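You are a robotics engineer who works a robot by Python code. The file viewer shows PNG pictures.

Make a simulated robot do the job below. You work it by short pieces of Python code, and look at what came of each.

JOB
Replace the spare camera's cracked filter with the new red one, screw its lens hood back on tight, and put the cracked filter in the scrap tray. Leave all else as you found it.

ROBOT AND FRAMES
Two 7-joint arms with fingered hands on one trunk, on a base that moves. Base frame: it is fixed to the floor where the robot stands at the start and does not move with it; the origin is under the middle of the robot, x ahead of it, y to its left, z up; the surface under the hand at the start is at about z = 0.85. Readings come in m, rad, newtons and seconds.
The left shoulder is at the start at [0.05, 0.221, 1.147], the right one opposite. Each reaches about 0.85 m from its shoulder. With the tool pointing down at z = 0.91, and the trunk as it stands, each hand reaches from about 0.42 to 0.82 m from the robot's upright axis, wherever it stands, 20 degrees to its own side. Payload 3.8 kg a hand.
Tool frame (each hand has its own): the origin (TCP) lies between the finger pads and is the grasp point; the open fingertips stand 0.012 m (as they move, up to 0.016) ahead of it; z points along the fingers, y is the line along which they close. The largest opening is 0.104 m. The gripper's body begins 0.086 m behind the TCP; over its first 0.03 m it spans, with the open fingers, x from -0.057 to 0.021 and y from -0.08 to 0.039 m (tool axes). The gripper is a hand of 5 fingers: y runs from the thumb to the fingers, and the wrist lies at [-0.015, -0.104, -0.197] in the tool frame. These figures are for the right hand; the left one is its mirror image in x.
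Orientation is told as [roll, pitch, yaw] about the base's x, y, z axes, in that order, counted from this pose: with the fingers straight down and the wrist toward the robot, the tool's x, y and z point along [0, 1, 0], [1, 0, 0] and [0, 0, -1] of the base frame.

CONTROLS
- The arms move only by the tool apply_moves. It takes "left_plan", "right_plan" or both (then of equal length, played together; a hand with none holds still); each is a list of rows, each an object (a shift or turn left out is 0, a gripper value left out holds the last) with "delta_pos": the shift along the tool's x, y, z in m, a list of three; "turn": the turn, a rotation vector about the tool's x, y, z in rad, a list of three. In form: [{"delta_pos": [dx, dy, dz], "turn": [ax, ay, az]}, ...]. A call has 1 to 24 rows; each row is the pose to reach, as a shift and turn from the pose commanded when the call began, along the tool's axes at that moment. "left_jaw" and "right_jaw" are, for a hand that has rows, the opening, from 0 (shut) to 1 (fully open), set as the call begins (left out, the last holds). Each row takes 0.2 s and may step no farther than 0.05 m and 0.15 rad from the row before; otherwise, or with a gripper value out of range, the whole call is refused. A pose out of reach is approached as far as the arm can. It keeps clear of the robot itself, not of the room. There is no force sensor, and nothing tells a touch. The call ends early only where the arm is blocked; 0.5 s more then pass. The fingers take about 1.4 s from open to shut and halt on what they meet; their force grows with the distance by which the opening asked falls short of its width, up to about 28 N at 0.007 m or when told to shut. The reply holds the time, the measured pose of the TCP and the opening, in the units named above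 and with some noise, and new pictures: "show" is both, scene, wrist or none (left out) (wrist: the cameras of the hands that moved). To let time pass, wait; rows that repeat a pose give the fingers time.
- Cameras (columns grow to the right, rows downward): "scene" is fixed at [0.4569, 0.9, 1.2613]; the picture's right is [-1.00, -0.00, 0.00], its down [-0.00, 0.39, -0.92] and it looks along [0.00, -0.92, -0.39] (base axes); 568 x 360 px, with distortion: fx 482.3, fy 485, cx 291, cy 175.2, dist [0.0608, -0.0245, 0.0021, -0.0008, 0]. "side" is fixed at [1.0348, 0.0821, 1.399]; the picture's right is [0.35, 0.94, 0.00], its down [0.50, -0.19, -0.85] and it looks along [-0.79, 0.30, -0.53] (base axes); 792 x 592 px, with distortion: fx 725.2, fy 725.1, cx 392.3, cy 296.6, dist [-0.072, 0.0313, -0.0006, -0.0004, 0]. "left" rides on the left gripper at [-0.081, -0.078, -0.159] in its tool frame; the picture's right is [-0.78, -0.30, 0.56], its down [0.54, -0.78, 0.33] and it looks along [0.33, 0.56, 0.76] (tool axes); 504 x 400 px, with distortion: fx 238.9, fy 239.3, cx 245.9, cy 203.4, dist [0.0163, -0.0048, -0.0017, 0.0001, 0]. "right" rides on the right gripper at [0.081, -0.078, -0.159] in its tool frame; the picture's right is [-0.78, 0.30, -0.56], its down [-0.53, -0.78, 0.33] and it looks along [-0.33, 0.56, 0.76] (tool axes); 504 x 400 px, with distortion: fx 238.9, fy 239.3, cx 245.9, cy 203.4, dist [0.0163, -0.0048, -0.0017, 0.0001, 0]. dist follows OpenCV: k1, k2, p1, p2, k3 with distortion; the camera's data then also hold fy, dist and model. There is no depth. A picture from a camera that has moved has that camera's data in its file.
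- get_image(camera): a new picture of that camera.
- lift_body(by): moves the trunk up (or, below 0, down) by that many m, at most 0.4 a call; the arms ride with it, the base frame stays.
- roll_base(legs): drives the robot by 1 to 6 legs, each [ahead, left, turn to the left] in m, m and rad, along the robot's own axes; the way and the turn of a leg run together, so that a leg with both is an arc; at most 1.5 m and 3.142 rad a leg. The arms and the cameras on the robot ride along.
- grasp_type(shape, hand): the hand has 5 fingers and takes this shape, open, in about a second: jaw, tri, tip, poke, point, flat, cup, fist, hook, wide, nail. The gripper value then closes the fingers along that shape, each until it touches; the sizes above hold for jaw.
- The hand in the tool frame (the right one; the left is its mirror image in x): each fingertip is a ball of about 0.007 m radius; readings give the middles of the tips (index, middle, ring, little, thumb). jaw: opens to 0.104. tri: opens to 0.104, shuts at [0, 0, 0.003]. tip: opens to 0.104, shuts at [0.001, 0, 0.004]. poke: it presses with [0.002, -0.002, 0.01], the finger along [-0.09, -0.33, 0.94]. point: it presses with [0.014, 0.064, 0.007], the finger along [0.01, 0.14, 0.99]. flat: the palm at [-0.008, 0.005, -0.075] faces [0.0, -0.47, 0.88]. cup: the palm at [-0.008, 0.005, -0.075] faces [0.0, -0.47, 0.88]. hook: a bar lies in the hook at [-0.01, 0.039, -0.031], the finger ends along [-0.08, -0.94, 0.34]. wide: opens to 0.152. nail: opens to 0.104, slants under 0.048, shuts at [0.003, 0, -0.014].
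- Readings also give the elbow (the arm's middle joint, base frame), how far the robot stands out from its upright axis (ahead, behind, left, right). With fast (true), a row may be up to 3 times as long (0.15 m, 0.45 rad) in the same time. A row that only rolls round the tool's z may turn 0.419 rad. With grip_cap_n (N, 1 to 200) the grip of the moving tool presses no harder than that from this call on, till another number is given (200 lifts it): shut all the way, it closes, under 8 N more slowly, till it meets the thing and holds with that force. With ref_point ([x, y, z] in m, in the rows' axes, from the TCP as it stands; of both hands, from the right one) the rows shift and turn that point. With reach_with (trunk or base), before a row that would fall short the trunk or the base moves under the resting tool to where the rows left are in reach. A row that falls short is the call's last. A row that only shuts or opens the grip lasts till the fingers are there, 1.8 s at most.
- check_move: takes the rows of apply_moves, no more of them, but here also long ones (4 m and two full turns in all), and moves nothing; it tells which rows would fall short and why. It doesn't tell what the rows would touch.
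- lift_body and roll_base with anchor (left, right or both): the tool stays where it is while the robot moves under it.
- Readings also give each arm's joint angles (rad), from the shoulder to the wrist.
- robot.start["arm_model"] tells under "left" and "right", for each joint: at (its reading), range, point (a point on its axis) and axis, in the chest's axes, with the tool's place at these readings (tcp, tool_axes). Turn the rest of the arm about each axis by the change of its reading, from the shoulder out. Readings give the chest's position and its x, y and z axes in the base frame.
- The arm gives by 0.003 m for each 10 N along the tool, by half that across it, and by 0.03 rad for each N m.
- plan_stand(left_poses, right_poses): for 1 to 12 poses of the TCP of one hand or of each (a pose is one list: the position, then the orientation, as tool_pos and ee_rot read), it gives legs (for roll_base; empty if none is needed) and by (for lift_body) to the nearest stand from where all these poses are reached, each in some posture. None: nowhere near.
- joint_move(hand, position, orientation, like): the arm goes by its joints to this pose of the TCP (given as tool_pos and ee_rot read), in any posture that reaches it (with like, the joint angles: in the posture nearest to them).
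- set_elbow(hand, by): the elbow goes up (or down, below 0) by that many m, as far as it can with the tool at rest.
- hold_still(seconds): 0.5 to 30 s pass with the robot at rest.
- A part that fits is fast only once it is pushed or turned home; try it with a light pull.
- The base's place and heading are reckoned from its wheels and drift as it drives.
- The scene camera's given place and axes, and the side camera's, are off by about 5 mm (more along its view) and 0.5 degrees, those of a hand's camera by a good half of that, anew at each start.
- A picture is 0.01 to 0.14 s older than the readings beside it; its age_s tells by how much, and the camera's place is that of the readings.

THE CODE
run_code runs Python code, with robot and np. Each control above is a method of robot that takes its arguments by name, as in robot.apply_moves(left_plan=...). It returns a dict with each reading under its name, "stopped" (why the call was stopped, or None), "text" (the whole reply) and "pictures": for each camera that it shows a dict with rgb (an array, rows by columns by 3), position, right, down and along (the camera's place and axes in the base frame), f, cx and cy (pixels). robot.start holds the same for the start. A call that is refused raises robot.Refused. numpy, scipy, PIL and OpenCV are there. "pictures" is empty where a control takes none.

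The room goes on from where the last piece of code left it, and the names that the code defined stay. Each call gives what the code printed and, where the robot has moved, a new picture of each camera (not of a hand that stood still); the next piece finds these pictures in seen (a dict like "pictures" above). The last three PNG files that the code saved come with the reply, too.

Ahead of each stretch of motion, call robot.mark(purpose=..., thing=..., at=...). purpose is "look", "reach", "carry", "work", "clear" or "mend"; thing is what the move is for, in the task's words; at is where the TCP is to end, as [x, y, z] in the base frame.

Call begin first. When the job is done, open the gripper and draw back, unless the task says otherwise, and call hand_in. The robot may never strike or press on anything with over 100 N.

Request:
begin()

```text
The code runs in /workdir/runs/start0.
t: 0.0
left_tool_pos: [0.3834, 0.4573, 1.101]
left_ee_rot: [0.0, -0.001, 0.001]
left_grip_width: 0.1039
left_shape: jaw
left_fingertips: [[-0.0063, 0.0586, 0.0023], [0.0105, 0.0582, 0.0033], [0.0276, 0.0601, -0.0001], [0.0426, 0.0569, -0.0199], [-0.0003, -0.0591, 0.0012]]
left_joint angles: [0.138, 1.136, 0.822, 2.059, 1.318, -1.836, 0.159]
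left_elbow: [0.0722, 0.4974, 1.0432]
right_tool_pos: [0.5326, 0.0212, 1.0484]
right_ee_rot: [0.001, 0.0, 0.0]
right_grip_width: 0.1037
right_shape: jaw
right_fingertips: [[0.0061, 0.0575, 0.0025], [-0.0114, 0.0586, 0.0041], [-0.0277, 0.0594, 0.0], [-0.0423, 0.0573, -0.0186], [-0.0001, -0.0595, 0.0019]]
right_joint angles: [1.649, 0.337, -1.22, 1.714, -2.222, 1.717, -1.936]
right_elbow: [0.3369, -0.2908, 1.1402]
trunk travel left (down, up): [-0.225, 0.231]
robot x, y, heading: [-0.003, -0.0021, 0.004]
stands out: [0.608, 0.316, 0.56, 0.359]
chest position: [0.0101, 0.001, 1.1525]
chest axes: [[0.99, 0.0, -0.1411], [0.0, 1.0, -0.0001], [0.1411, 0.0001, 0.99]]
at 0 s; pictures: scene, right, left, side
```

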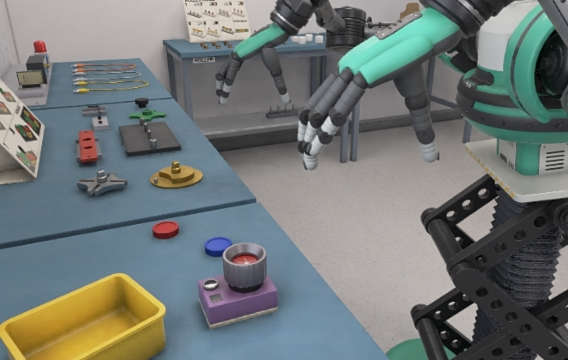

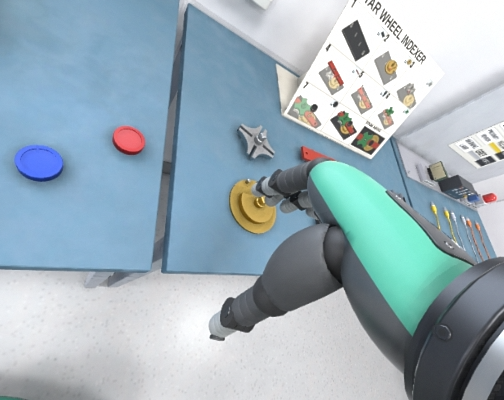

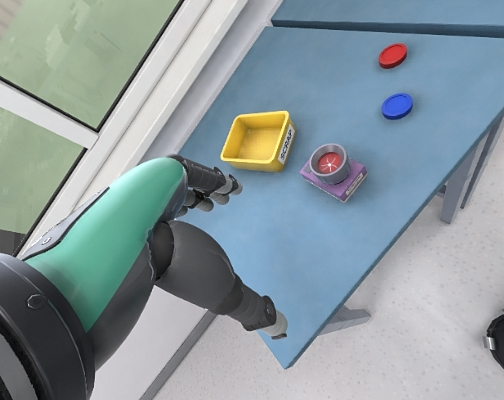

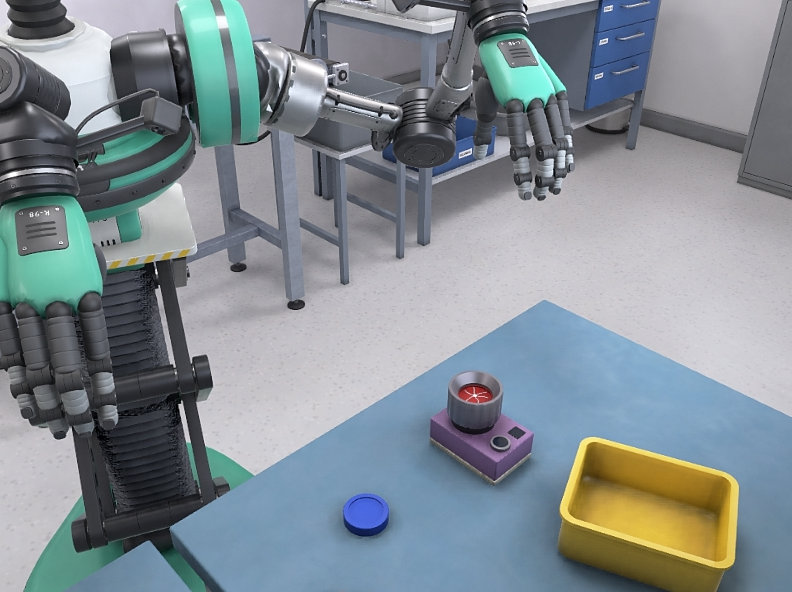

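```python
import numpy as np, cv2
from PIL import Image
S=robot.start
print(S.keys())
for k,p in S['pictures'].items():
    print(k,{a:b for a,b in p.items() if a!='rgb'})
print(S['arm_model'])
def crop(p,x0,y0,x1,y1,sc,name):
    im=Image.fromarray(np.asarray(p['rgb'] if isinstance(p,dict) else p).astype(np.uint8)).crop((x0,y0,x1,y1)).resize(((x1-x0)*sc,(y1-y0)*sc),Image.BICUBIC); im.save(name)
P=S['pictures']
crop(P['side'],410,350,560,500,6,'a.png')
crop(P['scene'],140,205,300,335,6,'b.png')
crop(P['left'],280,30,430,220,5,'c.png')
```

```text
dict_keys(['stopped', 'text', 't', 'left_tool_pos', 'left_ee_rot', 'left_grip_width', 'left_shape', 'left_fingertips', 'left_joint angles', 'left_elbow', 'right_tool_pos', 'right_ee_rot', 'right_grip_width', 'right_shape', 'right_fingertips', 'right_joint angles', 'right_elbow', 'trunk travel left (down, up)', 'robot x, y, heading', 'stands out', 'chest position', 'chest axes', 'pictures', 'arm_model'])
scene {'position': array([0.4569, 0.9   , 1.2613]), 'right': array([-1.e+00, -9.e-04,  0.e+00]), 'down': array([-3.000e-04,  3.908e-01, -9.205e-01]), 'along': array([ 8.000e-04, -9.205e-01, -3.908e-01]), 'f': 482.3, 'cx': 291.0, 'cy': 175.2, 'fy': 485.0, 'dist': array([ 0.0608, -0.0245,  0.0021, -0.0008,  0.    ]), 'model': 'radial', 'age_s': 0.033}
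right {'position': array([0.4559, 0.1026, 1.2079]), 'right': array([ 0.2959, -0.7768,  0.556 ]), 'down': array([-0.7779, -0.5337, -0.3317]), 'along': array([ 0.5543, -0.3344, -0.7622]), 'f': 238.9, 'cx': 245.9, 'cy': 203.4, 'fy': 239.3, 'dist': array([ 0.0163, -0.0048, -0.0017,  0.0001,  0.    ]), 'model': 'radial', 'age_s': 0.043}
left {'position': array([0.305 , 0.3758, 1.2608]), 'right': array([-0.2953, -0.7772, -0.5557]), 'down': array([-0.7772,  0.5337, -0.3333]), 'along': array([ 0.5557,  0.3335, -0.7616]), 'f': 238.9, 'cx': 245.9, 'cy': 203.4, 'fy': 239.3, 'dist': array([ 0.0163, -0.0048, -0.0017,  0.0001,  0.    ]), 'model': 'radial', 'age_s': 0.022}
side {'position': array([1.0348, 0.0821, 1.399 ]), 'right': array([0.352, 0.936, 0.   ]), 'down': array([ 0.4967, -0.1868, -0.8476]), 'along': array([-0.7934,  0.2983, -0.5306]), 'f': 725.2, 'cx': 392.3, 'cy': 296.6, 'fy': 725.1, 'dist': array([-0.072 ,  0.0313, -0.0006, -0.0004,  0.    ]), 'model': 'radial', 'age_s': 0.02}
{'left': {'at': [0.13806, 1.13534, 0.8224, 2.06019, 1.3186, -1.83591, 0.15952], 'range': [[-1.15192, 2.96706], [-0.40143, 2.56563], [-2.56563, 2.56563], [0.03491, 2.51327], [-2.86234, 2.86234], [-2.00713, 2.00713], [-3.00197, 3.00197]], 'point': [[0.0397, 0.1519, 0.0002], [0.0397, 0.221, 0.0003], [0.0448, 0.3004, -0.0363], [0.0739, 0.4949, -0.0995], [0.1346, 0.5068, -0.0097], [0.2431, 0.4725, 0.1821], [0.2821, 0.4725, 0.1433]], 'axis': [[0.0, -1.0, -0.0001], [0.9905, 0.0, 0.1378], [-0.0581, -0.9067, 0.4177], [0.8108, -0.2869, -0.5101], [-0.4867, 0.1534, -0.86], [-0.1124, -0.9873, -0.1125], [-0.7085, 0.0002, 0.7057]], 'slides': [False, False, False, False, False, False, False], 'tcp': [0.3744, 0.4575, 0.0016], 'tool_axes': [[0.0003, 1.0, 0.0], [0.99, -0.0003, 0.1411], [0.1411, 0.0, -0.99]]}, 'right':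 {'at': [1.64881, 0.33615, -1.21946, 1.71391, -2.22233, 1.71793, -1.9347], 'range': [[-1.15192, 2.96706], [-0.40143, 2.56563], [-2.56563, 2.56563], [0.03491, 2.51327], [-2.86234, 2.86234], [-2.00713, 2.00713], [-3.00197, 3.00197]], 'point': [[0.0397, -0.1522, 0.0002], [0.0397, -0.2212, 0.0002], [0.1222, -0.2501, 0.0067], [0.3229, -0.2913, 0.0326], [0.3668, -0.2002, 0.0734], [0.3991, 0.0059, 0.1521], [0.438, 0.0059, 0.1133]], 'axis': [[0.0, -1.0, -0.0001], [0.0782, 0.0001, -0.9969], [0.9412, -0.3298, 0.0738], [-0.1866, -0.325, 0.9271], [0.1447, 0.9243, 0.3531], [-0.6596, 0.3561, -0.662], [0.7084, 0.0001, -0.7058]], 'slides': [False, False, False, False, False, False, False], 'tcp': [0.5303, 0.021, -0.0284], 'tool_axes': [[0.0, 1.0, 0.0002], [0.99, 0.0, 0.141], [0.141, 0.0002, -0.99]]}}
at 0 s; pictures: a.png, b.png, c.png
```

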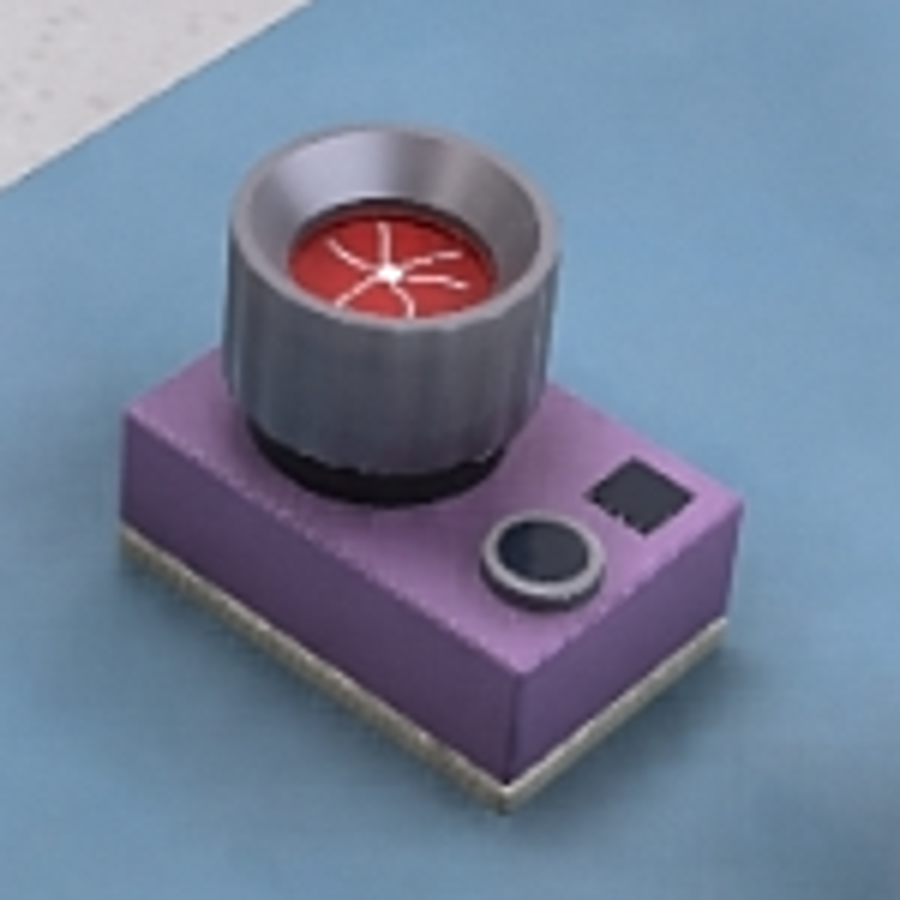

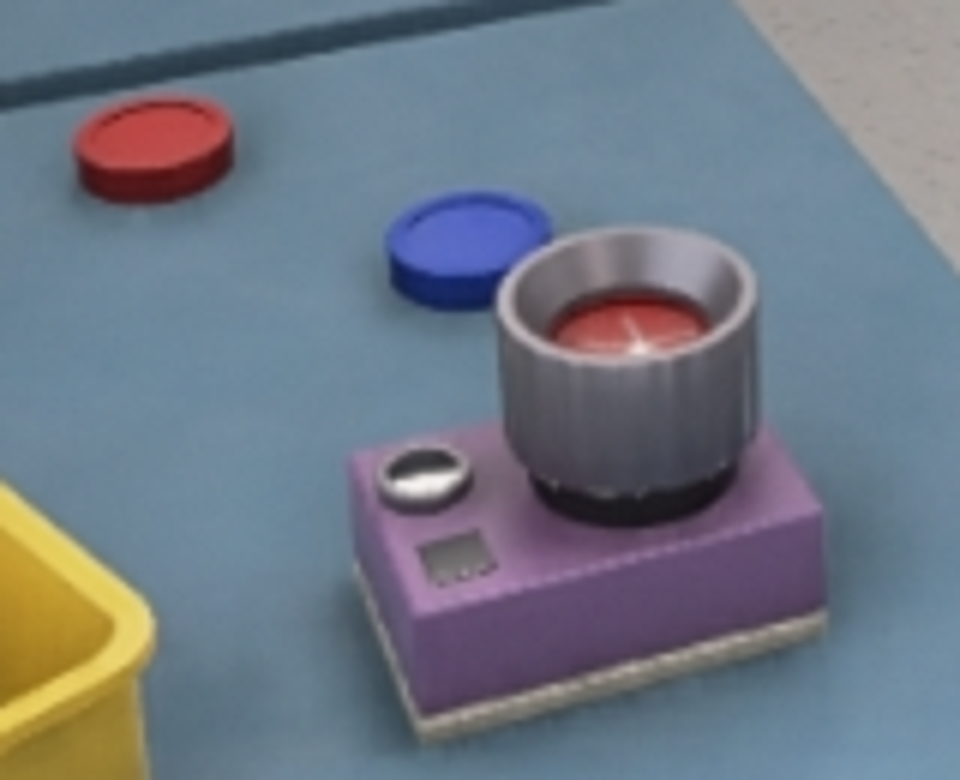

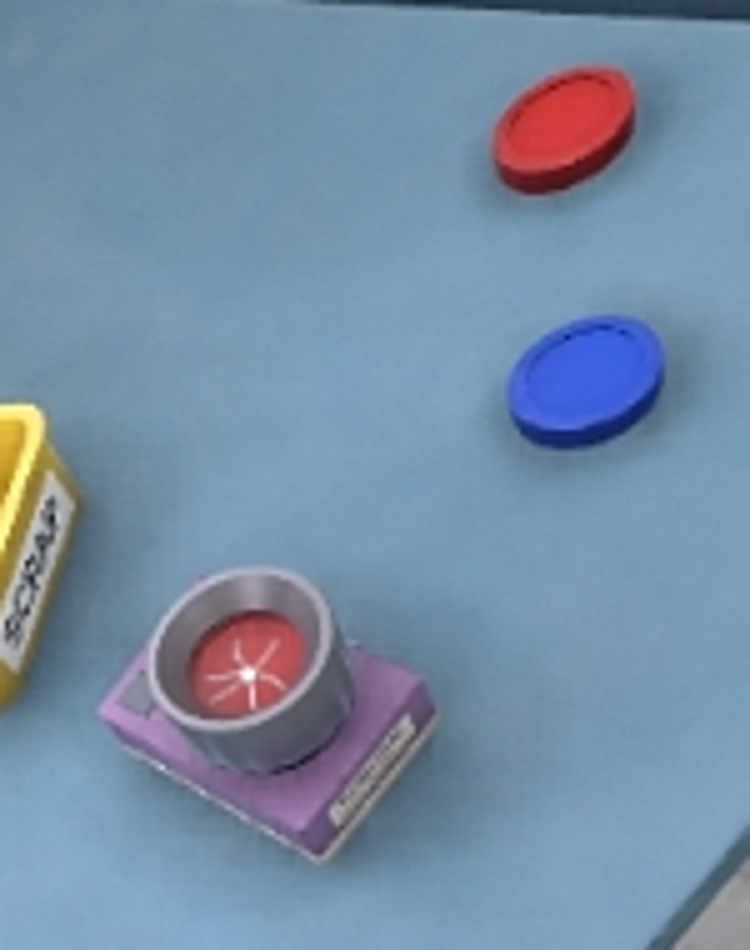

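```python
from scipy.spatial.transform import Rotation as Rot
from scipy.optimize import least_squares
def Kmat(p): return np.array([[p['f'],0,p['cx']],[0,p['fy'],p['cy']],[0,0,1.]])
def Rc(p): return np.array([p['right'],p['down'],p['along']],float)
def proj(p,X):
    X=np.atleast_2d(np.asarray(X,float)); c=(X-np.array(p['position']))@Rc(p).T
    uv,_=cv2.projectPoints(c,np.zeros(3),np.zeros(3),Kmat(p),np.array(p['dist'],float)); return uv.reshape(-1,2)
def ray(p,u,v):
    n=cv2.undistortPoints(np.array([[[u,v]]],float),Kmat(p),np.array(p['dist'],float)).ravel()
    d=Rc(p).T@np.array([n[0],n[1],1]); return np.array(p['position'],float),d/np.linalg.norm(d)
def onz(p,u,v,z):
    o,d=ray(p,u,v); return o+d*(z-o[2])/d[2]
def tri(obs):
    A=np.zeros((3,3));b=np.zeros(3)
    for p,u,v in obs:
        o,d=ray(p,u,v);M=np.eye(3)-np.outer(d,d);A+=M;b+=M@o
    X=np.linalg.solve(A,b); return X,[np.round(proj(p,X)[0]-[u,v],1) for p,u,v in obs]
def cp(x0,y0,sc): return lambda x,y:(x0+(x+.5)/sc-.5,y0+(y+.5)/sc-.5)
a=cp(410,350,6);b=cp(140,205,6);c=cp(280,30,5)
sd,sc_,lf,rt=P['side'],P['scene'],P['left'],P['right']
print('crack',tri([(sd,*a(389,272)),(sc_,*b(641,350)),(lf,*c(247,675))]))
print('hood top',tri([(sd,*a(394,223)),(sc_,*b(628,295)),(lf,*c(242,645))]))
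# corners of top face
print('c +x+y',tri([(sd,*a(742,501)),(sc_,*b(415,612)),(lf,*c(99,712))]))
print('c +x-y',tri([(sd,*a(521,672)),(sc_,*b(350,458))]))
print('c -x+y',tri([(sc_,*b(822,510)),(lf,*c(307,827))]))
print('c -x-y',tri([(sd,*a(124,412)),(lf,*c(426,680))]))
print('b +x+y',tri([(sd,*a(727,640)),(sc_,*b(424,742))]))
print('b -x+y',tri([(sc_,*b(827,628)),(lf,*c(322,864))]))
print('blue',tri([(sd,366,510),(sc_,*b(470,233)),(lf,*c(587,373)),(rt,39,161)]))
print('red',tri([(sc_,*b(155,133)),(lf,*c(565,120)),(rt,128,138.5)]))
crop(P['side'],320,470,420,560,8,'a.png')
crop(P['right'],0,110,160,200,6,'b.png')
crop(P['left'],200,90,380,220,6,'c.png')
```

```text
crack (array([0.52009111, 0.36739587, 0.91543779]), [array([ 0.7, -1. ]), array([-4. , -1.9]), array([2., 3.])])
hood top (array([0.52246932, 0.36512907, 0.92818064]), [array([-0.3, -0.6]), array([-3.8, -2.3]), array([1.3, 3.4])])
c +x+y (array([0.56304456, 0.41551816, 0.8842022 ]), [array([ 0. , -1.6]), array([-4.3, -1.4]), array([1.6, 2.3])])
c +x-y (array([0.58236793, 0.36159353, 0.87992281]), [array([-1.3, -1.2]), array([-1. ,  0.8])])
c -x+y (array([0.48044363, 0.37967957, 0.88346759]), [array([-3.4, -2.1]), array([1., 3.])])
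c -x-y (array([0.50737806, 0.32375486, 0.88532014]), [array([ 0.5, -0.1]), array([ 0.4, -0.1])])
b +x+y (array([0.56004094, 0.41631753, 0.84818692]), [array([-1.9, -1.6]), array([-1.7,  1.3])])
b -x+y (array([0.47956834, 0.38257877, 0.85481148]), [array([-3.4, -1.9]), array([0.9, 2.8])])
blue (array([0.58120563, 0.22608283, 0.86163107]), [array([ 0.2, -0.6]), array([-4. , -2.7]), array([0.7, 3.3]), array([-0.7,  1.9])])
red (array([0.67771029, 0.17165399, 0.86372913]), [array([-3.7, -3.5]), array([0.7, 3.5]), array([-1. ,  1.5])])
at 0 s; pictures: a.png, b.png, c.png
```

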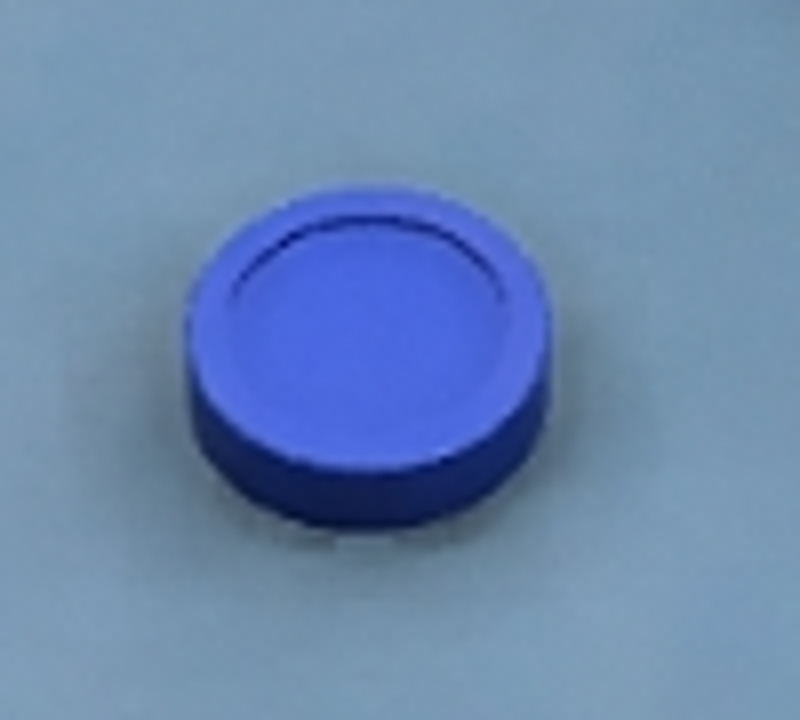

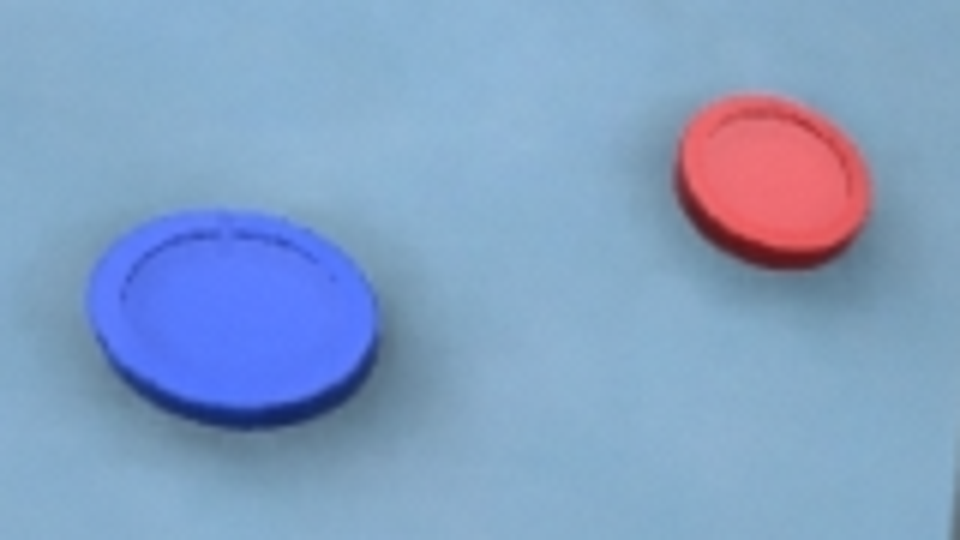

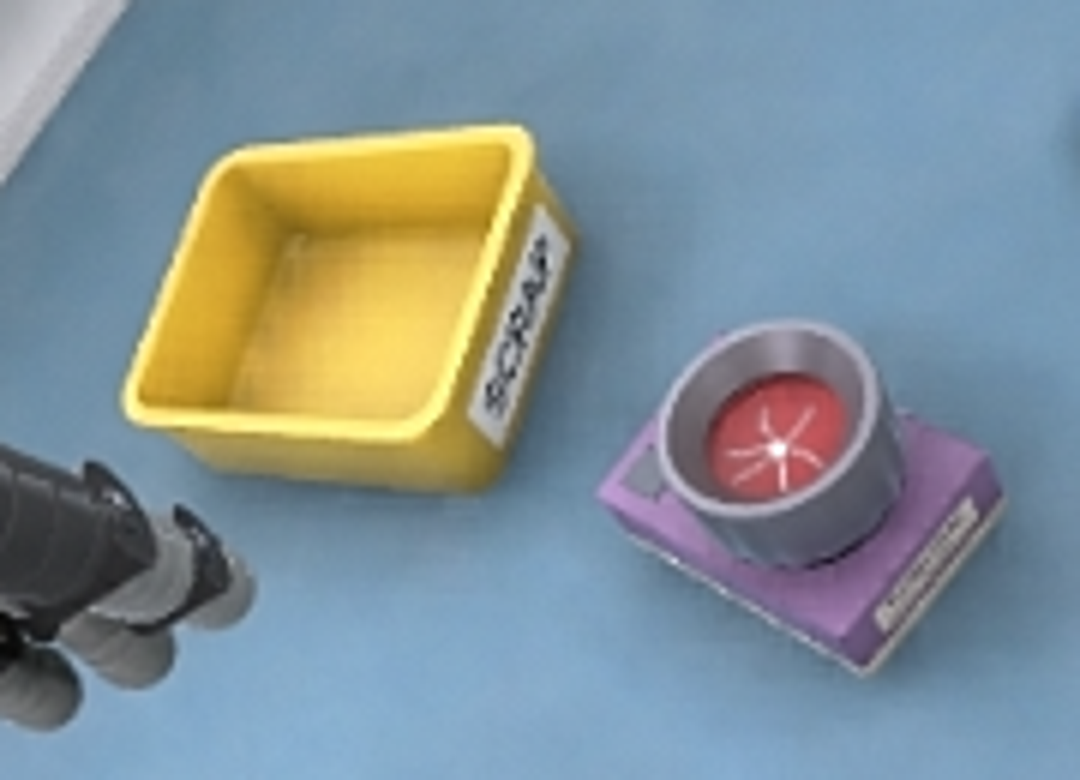

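```python
R0=np.array([[0,1,0],[1,0,0],[0,0,-1.]]).T
def Rt(rpy): return Rot.from_euler('xyz',rpy).as_matrix()@R0
def pose(r,h): return np.array(r[h+'_tool_pos']),Rt(r[h+'_ee_rot'])
def over(p,x0,y0,x1,y1,sc,name,pts=(),lines=(),lab=None):
    im=np.array(Image.fromarray(np.asarray(p['rgb']).astype(np.uint8)).crop((x0,y0,x1,y1)).resize(((x1-x0)*sc,(y1-y0)*sc),Image.BICUBIC))
    f=lambda X:(proj(p,X)+.5-[x0,y0])*sc-.5
    for L in lines:
        q=f(L); cv2.polylines(im,[np.round(q*16).astype(np.int32)],False,(255,255,0),1,cv2.LINE_AA,4)
    if len(pts):
        for q in f(pts): cv2.circle(im,tuple(int(round(t*16)) for t in q),40,(255,0,255),-1,cv2.LINE_AA,4)
    if name: Image.fromarray(im).save(name)
    return im
def tips(r,h):
    p,R=pose(r,h); return p+np.array(r[h+'_fingertips'])@R.T
def grid(r,h,x=0):
    p,R=pose(r,h);L=[]
    for y in np.arange(-0.12,0.081,0.02): L.append(p+np.array([[x,y,0.02],[x,y,-0.2]])@R.T)
    for z in np.arange(-0.2,0.021,0.02): L.append(p+np.array([[x,-.12,z],[x,.08,z]])@R.T)
    return L
over(sc_,280,0,520,190,5,'a.png',tips(S,'left'),grid(S,'left',0.0))
over(sc_,200,0,350,120,7,'b.png',tips(S,'right'),grid(S,'right',0.0))
over(sd,0,60,220,460,3,'c.png',tips(S,'right'))
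print('table corners',onz(sd,545,300,.85),onz(sd,170,528,.85),onz(sc_,257,203,.85),onz(lf,286,366,.85),onz(rt,151,267,.85))
for q in [(586,436),(738,480),(735,567),(560,516)]: print(onz(sd,*q,.905))
for q in [(288,111),(238,114),(221,157),(271,164)]: print(onz(lf,*q,.905))
```

```text
table corners [0.29883195 0.59060578 0.85      ] [0.52866633 0.04603769 0.85      ] [0.52294119 0.06714464 0.85      ] [0.29739997 0.59072252 0.85      ] [0.53295787 0.04634725 0.85      ]
[0.60663089 0.44759312 0.905     ]
[0.70920529 0.5470177  0.905     ]
[0.78442141 0.47525512 0.905     ]
[0.68508149 0.36977134 0.905     ]
[0.69558338 0.37192477 0.905     ]
[0.79601645 0.46804289 0.905     ]
[0.71512663 0.54895525 0.905     ]
[0.60841529 0.45216191 0.905     ]
at 0 s; pictures: a.png, b.png, c.png
```

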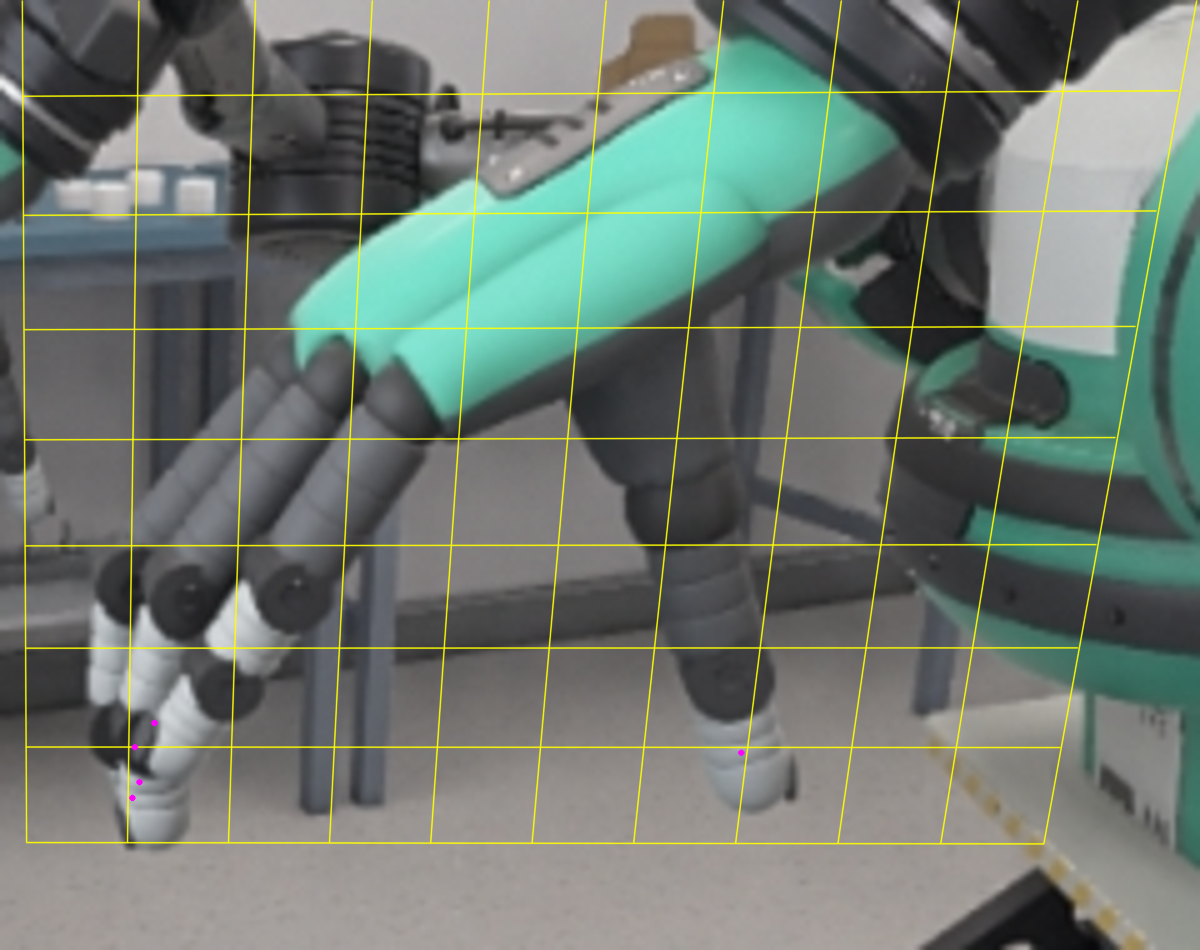

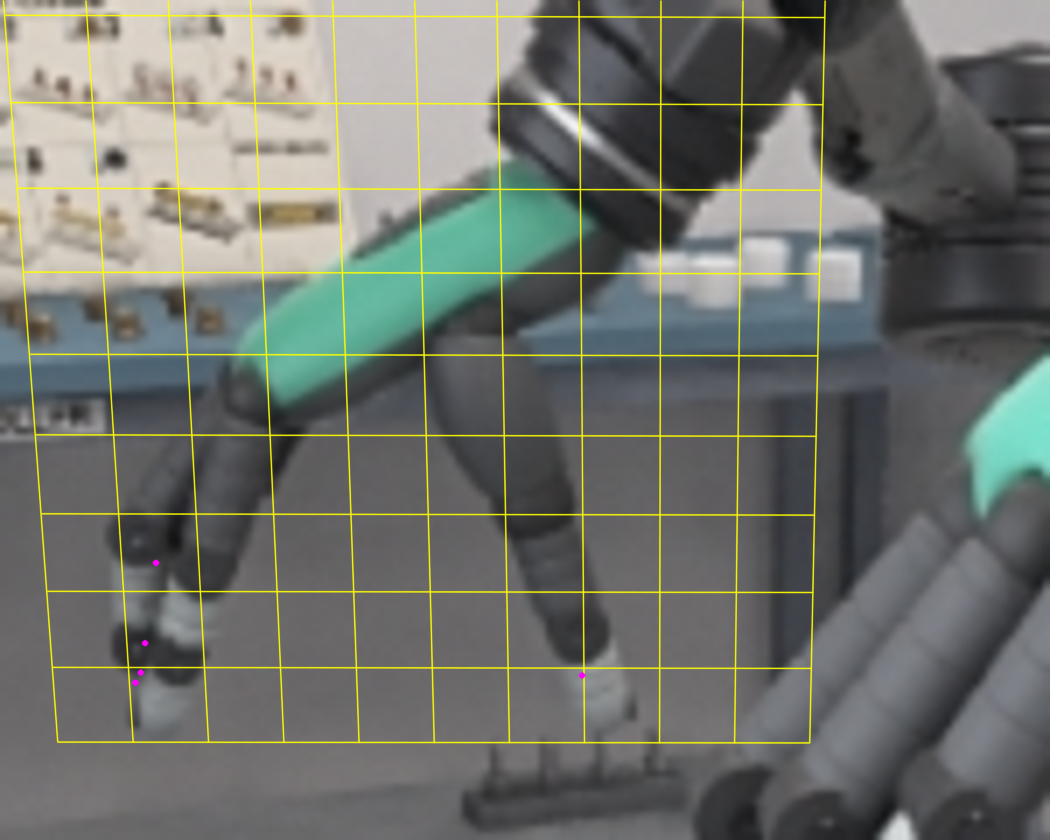

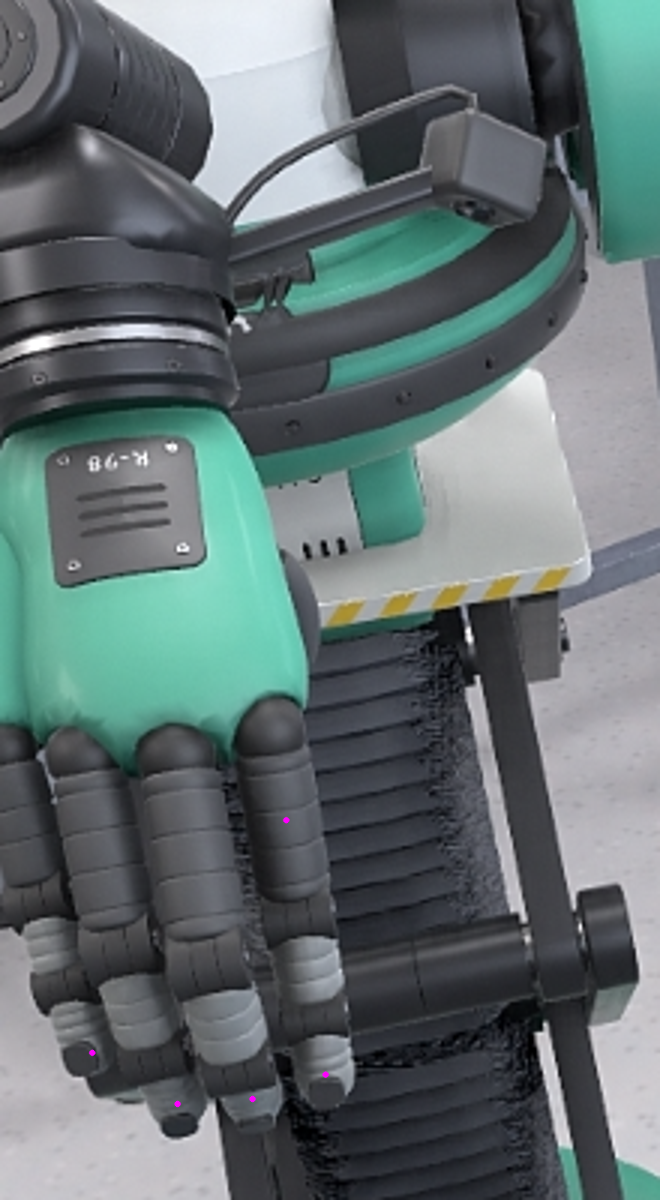

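```python
def avg(cam,n=6):
    ps=[robot.get_image(camera=cam)['pictures'][cam] for _ in range(n)]
    q=dict(ps[0]); q['rgb']=np.mean([np.asarray(p['rgb'],float) for p in ps],0)
    for k in ('position','right','down','along'): q[k]=np.mean([p[k] for p in ps],0)
    return q
A0={k:avg(k) for k in ('scene','side','left','right')}
over(A0['side'],460,130,590,210,8,'a.png',tips(S,'left'))
im1=over(A0['left'],170,150,310,360,4,None,tips(S,'left'))
im2=over(A0['right'],190,150,330,360,4,None,tips(S,'right'))
Image.fromarray(np.hstack([im1,im2])).save('b.png')
im1=over(A0['scene'],285,130,335,180,10,None,tips(S,'left'))
im2=over(A0['scene'],405,125,455,175,10,None,tips(S,'left'))
im3=over(A0['scene'],200,65,250,115,10,None,tips(S,'right'))
im4=over(A0['scene'],260,65,310,115,10,None,tips(S,'right'))
Image.fromarray(np.vstack([np.hstack([im1,im2]),np.hstack([im3,im4])])).save('c.png')
```

```text
at 0 s; pictures: a.png, b.png, c.png
```

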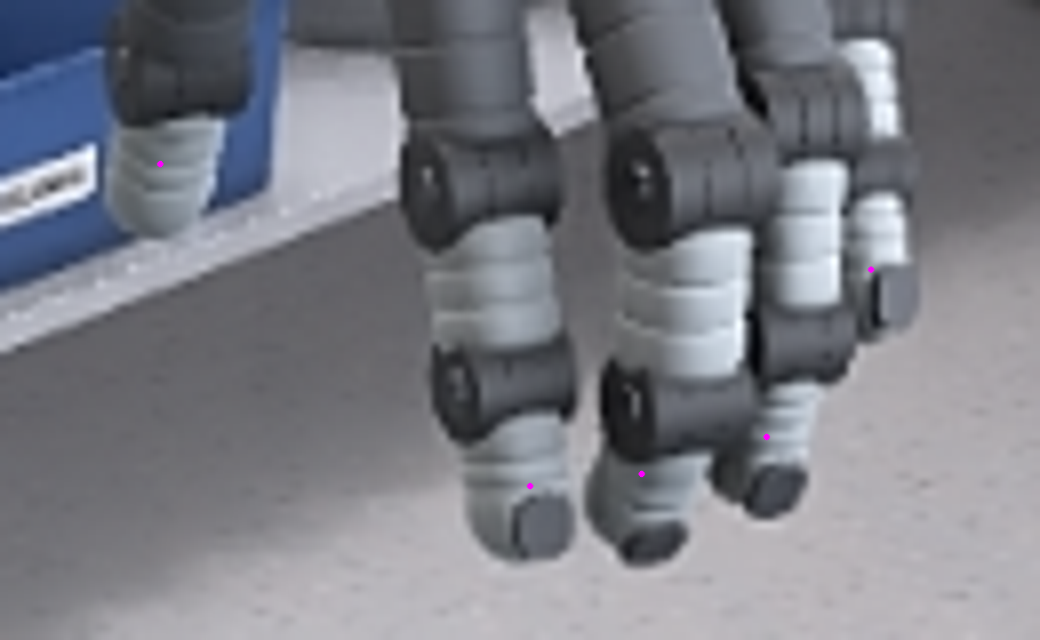

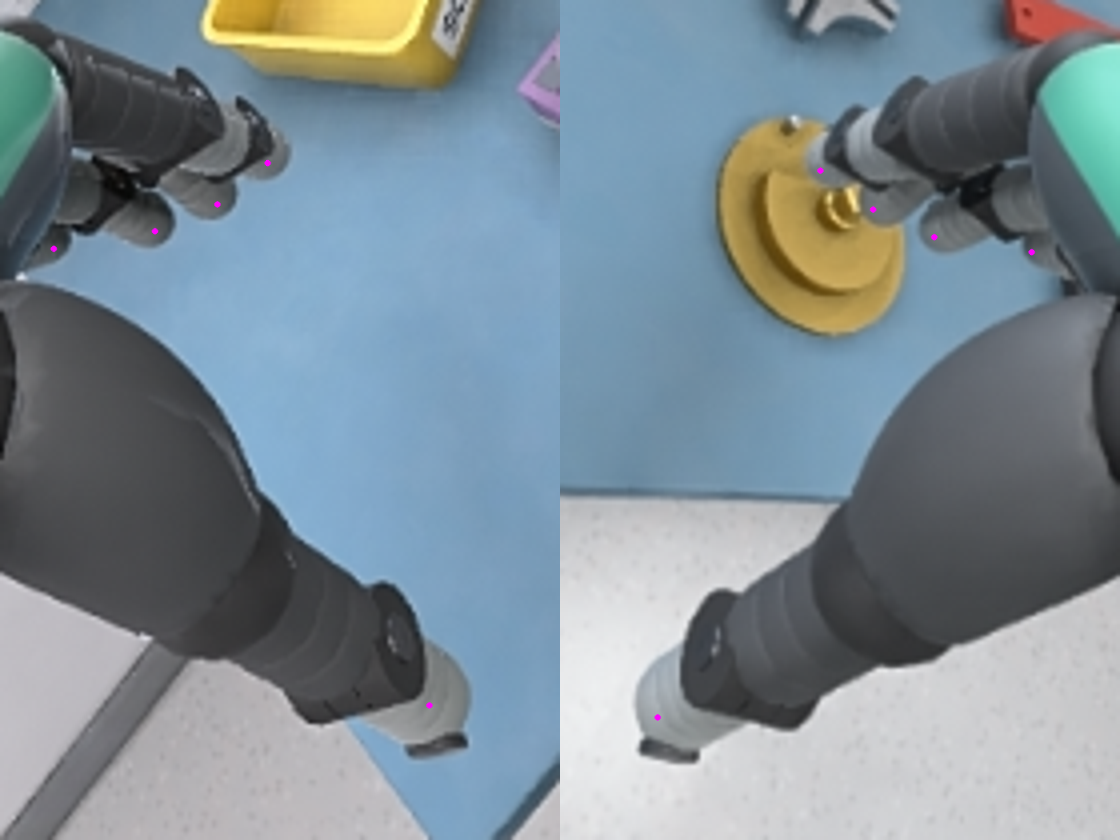

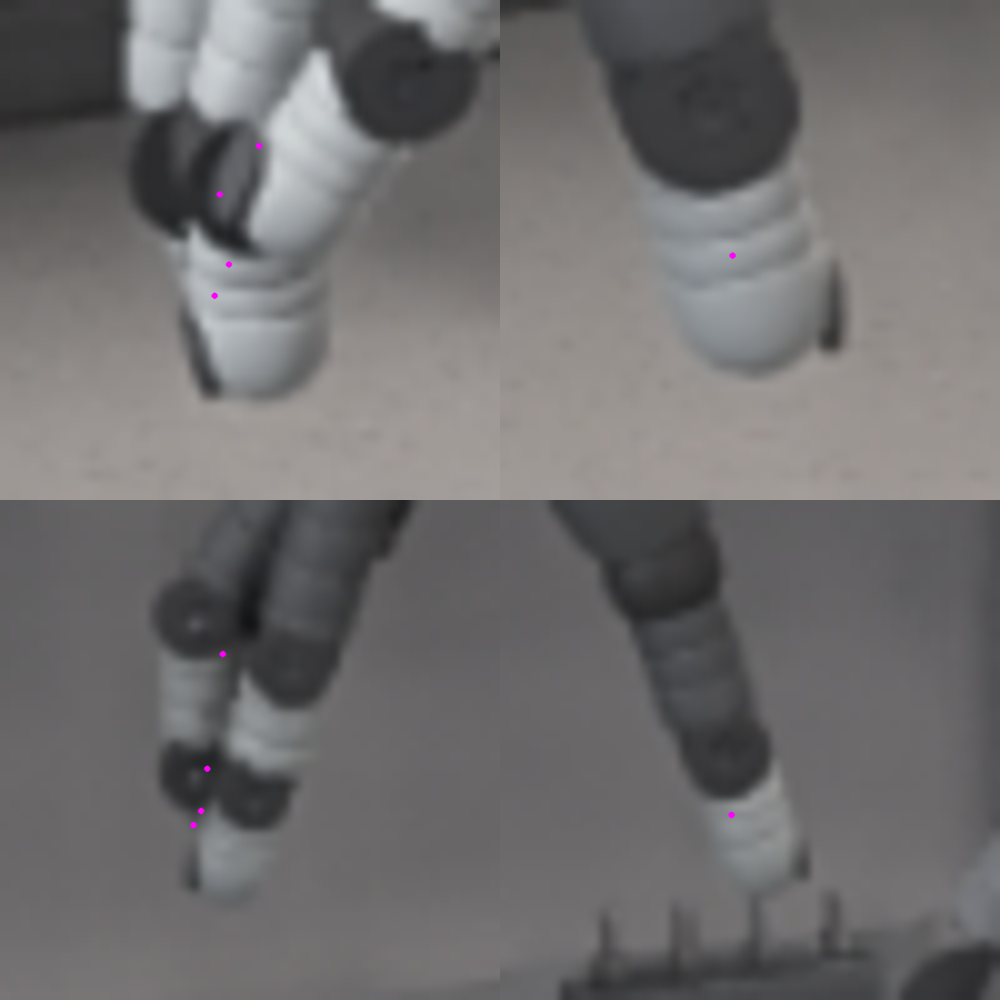

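```python
CAMS=['scene','side','left','right']
def corr(p,e):
    q=dict(p);R=Rc(p); q['position']=np.array(p['position'])+R.T@e[:3]
    Rn=Rot.from_rotvec(e[3:]).as_matrix().T@R; q['right'],q['down'],q['along']=Rn; return q
OBS=[]  # cam, pic, id or xyz, uv, sigma
def ob(cam,pic,i,uv,s=0.5): OBS.append((cam,pic,i,np.array(uv,float),s))
TL=np.mean([tips(robot.get_image(camera='side'),'left') for _ in range(6)],0) if 'left_tool_pos' in robot.get_image(camera='side') else tips(S,'left')
TR=np.mean([tips(robot.get_image(camera='side'),'right') for _ in range(6)],0) if 'left_tool_pos' in robot.get_image(camera='side') else tips(S,'right')
sd,sc_,lf,rt=A0['side'],A0['scene'],A0['left'],A0['right']
f=cp(460,130,8)
for i,q in [(4,(158,188)),(0,(518,508)),(1,(640,503)),(2,(758,463))]: ob('side',sd,TL[i],f(*q),1.0)
f=cp(0,60,3)
for i,q in [(0,(326,1078)),(1,(250,1098)),(2,(176,1106))]: ob('side',sd,TR[i],f(*q),1.5)
ob('scene',sc_,TL[4],cp(405,125,10)(250,302),1.);ob('scene',sc_,TL[0],cp(285,130,10)(258,333),1.2)
ob('scene',sc_,TR[0],cp(200,65,10)(228,364),.8);ob('scene',sc_,TR[4],cp(260,65,10)(265,350),.8)
f=cp(170,150,4)
for i,q in [(4,(428,693)),(0,(264,153)),(1,(208,192)),(2,(147,219))]: ob('left',lf,TL[i],f(*q),1.3)
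f=cp(190,150,4)
for i,q in [(4,(117,697)),(0,(270,157)),(1,(325,197)),(2,(386,224))]: ob('right',rt,TR[i],f(*q),1.3)
for n,l in dict(crack=[('side',a(389,272)),('scene',b(641,350)),('left',c(247,675))],
  hood=[('side',a(394,221)),('scene',b(628,294)),('left',c(242,645))],
  pp=[('side',a(742,501)),('scene',b(415,612)),('left',c(99,712))],
  pm=[('side',a(521,672)),('scene',b(350,458))],mp=[('scene',b(822,510)),('left',c(307,827))],
  mm=[('side',a(124,412)),('left',c(426,680))],
  btn=[('side',a(543,553)),('scene',b(424,473))],win=[('side',a(640,495)),('scene',b(456,557))],
  blue=[('side',cp(320,470,8)(369,327)),('scene',b(470,233)),('left',c(587,373)),('right',cp(0,110,6)(234,309))],
  red=[('scene',b(155,133)),('left',c(565,120)),('right',cp(0,110,6)(775,172))]).items():
    for cam,uv in l: ob(cam,A0[cam],n,uv,0.5)
def BA(verbose=True):
    global E,PT
    ids=sorted({o[2] for o in OBS if isinstance(o[2],str)})
    x0=np.concatenate([np.zeros(24)]+[tri([(o[1],*o[3]) for o in OBS if isinstance(o[2],str) and o[2]==i])[0] for i in ids])
    sig=np.concatenate([[.004,.004,.008,.007,.007,.007]]*2+[[.0025,.0025,.004,.004,.004,.004]]*2)
    def res(x):
        r=[x[:24]/sig]
        for cam,pic,i,uv,s in OBS:
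            k=CAMS.index(cam); X=x[24+3*ids.index(i):][:3] if isinstance(i,str) else i
            r.append((proj(corr(pic,x[6*k:6*k+6]),X)[0]-uv)/s)
        return np.concatenate(r)
    so=least_squares(res,x0,x_scale=0.005,loss='soft_l1',f_scale=2)
    sdv=np.sqrt(np.diag(np.linalg.inv(so.jac.T@so.jac)))
    E={k:so.x[6*j:6*j+6] for j,k in enumerate(CAMS)};PT={i:so.x[24+3*j:27+3*j] for j,i in enumerate(ids)}
    if verbose:
        print('rms',np.sqrt(np.mean(so.fun[24:]**2)))
        for k in E: print(k,E[k].round(4))
        for j,i in enumerate(ids): print(i,PT[i].round(4),sdv[24+3*j:27+3*j].round(4))
    return so
so=BA()
print(so.fun[24:].reshape(-1,2).round(1).tolist())
def C(p,cam): return corr(p,E[cam])
def circ(c,r,z=None,n=60):
    t=np.linspace(0,2*np.pi,n); return np.c_[c[0]+r*np.cos(t),c[1]+r*np.sin(t),np.full(n,c[2] if z is None else z)]
h=PT['hood']
L=[circ(h,.028),circ(h,.028,.897),circ(h,.023,.883),circ(PT['blue'],.0215),circ(PT['blue'],.0215,.85),circ(PT['red'],.0215),circ(PT['red'],.0215,.85)]
top=np.array([PT[k] for k in('pp','pm','mm','mp','pp')]);bot=top.copy();bot[:,2]=.85;L+=[top,bot]
over(C(sd,'side'),330,350,560,550,5,'a.png',lines=L)
over(C(sc_,'scene'),140,205,300,335,6,'b.png',lines=L)
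over(C(lf,'left'),280,30,430,220,5,'c.png',lines=L)
```

```text
rms 0.8119352646662407
scene [-0.0022 -0.0047 -0.0082  0.0011 -0.0038  0.0012]
side [ 0.0001  0.0003 -0.0018  0.0038  0.0008 -0.0035]
left [ 0.0009  0.0022  0.0022 -0.003   0.0011  0.0036]
right [-0.0028  0.0026  0.0001 -0.0009  0.0011  0.0043]
blue [0.5809 0.227  0.8624] [0.0008 0.0007 0.001 ]
btn [0.568  0.3752 0.8913] [0.0009 0.0009 0.0009]
crack [0.5204 0.3681 0.9176] [0.0007 0.0007 0.0008]
hood [0.5227 0.3662 0.9309] [0.0007 0.0007 0.0008]
mm [0.5035 0.3263 0.8846] [0.0009 0.0007 0.001 ]
mp [0.481  0.38   0.8848] [0.0009 0.001  0.0012]
pm [0.5869 0.3618 0.8858] [0.0009 0.0009 0.001 ]
pp [0.5636 0.4164 0.8863] [0.0008 0.0008 0.0009]
red [0.6794 0.1714 0.8626] [0.0011 0.0009 0.0013]
win [0.5576 0.3997 0.8876] [0.0009 0.0009 0.0009]
[[-0.2, 0.2], [0.8, 0.4], [-0.6, -0.4], [0.3, 0.0], [-0.5, -0.2], [0.2, 0.7], [0.0, -0.0], [0.0, 0.9], [-0.1, -6.9], [0.2, 0.0], [-0.5, 0.3], [-0.5, 0.2], [-0.5, -0.6], [0.6, 0.0], [0.2, 0.1], [-0.4, 0.8], [0.1, 0.2], [-0.4, -0.0], [-0.4, 0.1], [0.8, -0.2], [-0.1, 0.1], [1.3, -0.2], [-0.5, 0.4], [0.2, -0.4], [-1.0, 0.4], [-0.2, -0.5], [-0.1, 0.7], [0.1, -0.8], [0.1, 0.1], [0.1, -0.1], [-0.1, -0.1], [0.1, 0.2], [0.1, -0.0], [0.1, -0.0], [0.0, 0.0], [0.1, -0.0], [-0.1, -0.1], [-0.1, 0.1], [-0.2, -0.1], [0.3, 0.0], [-0.0, 0.6], [0.3, -0.5], [-0.0, -0.2], [-0.1, 0.1], [0.0, 0.1]]
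at 0 s; pictures: a.png, b.png, c.png
```

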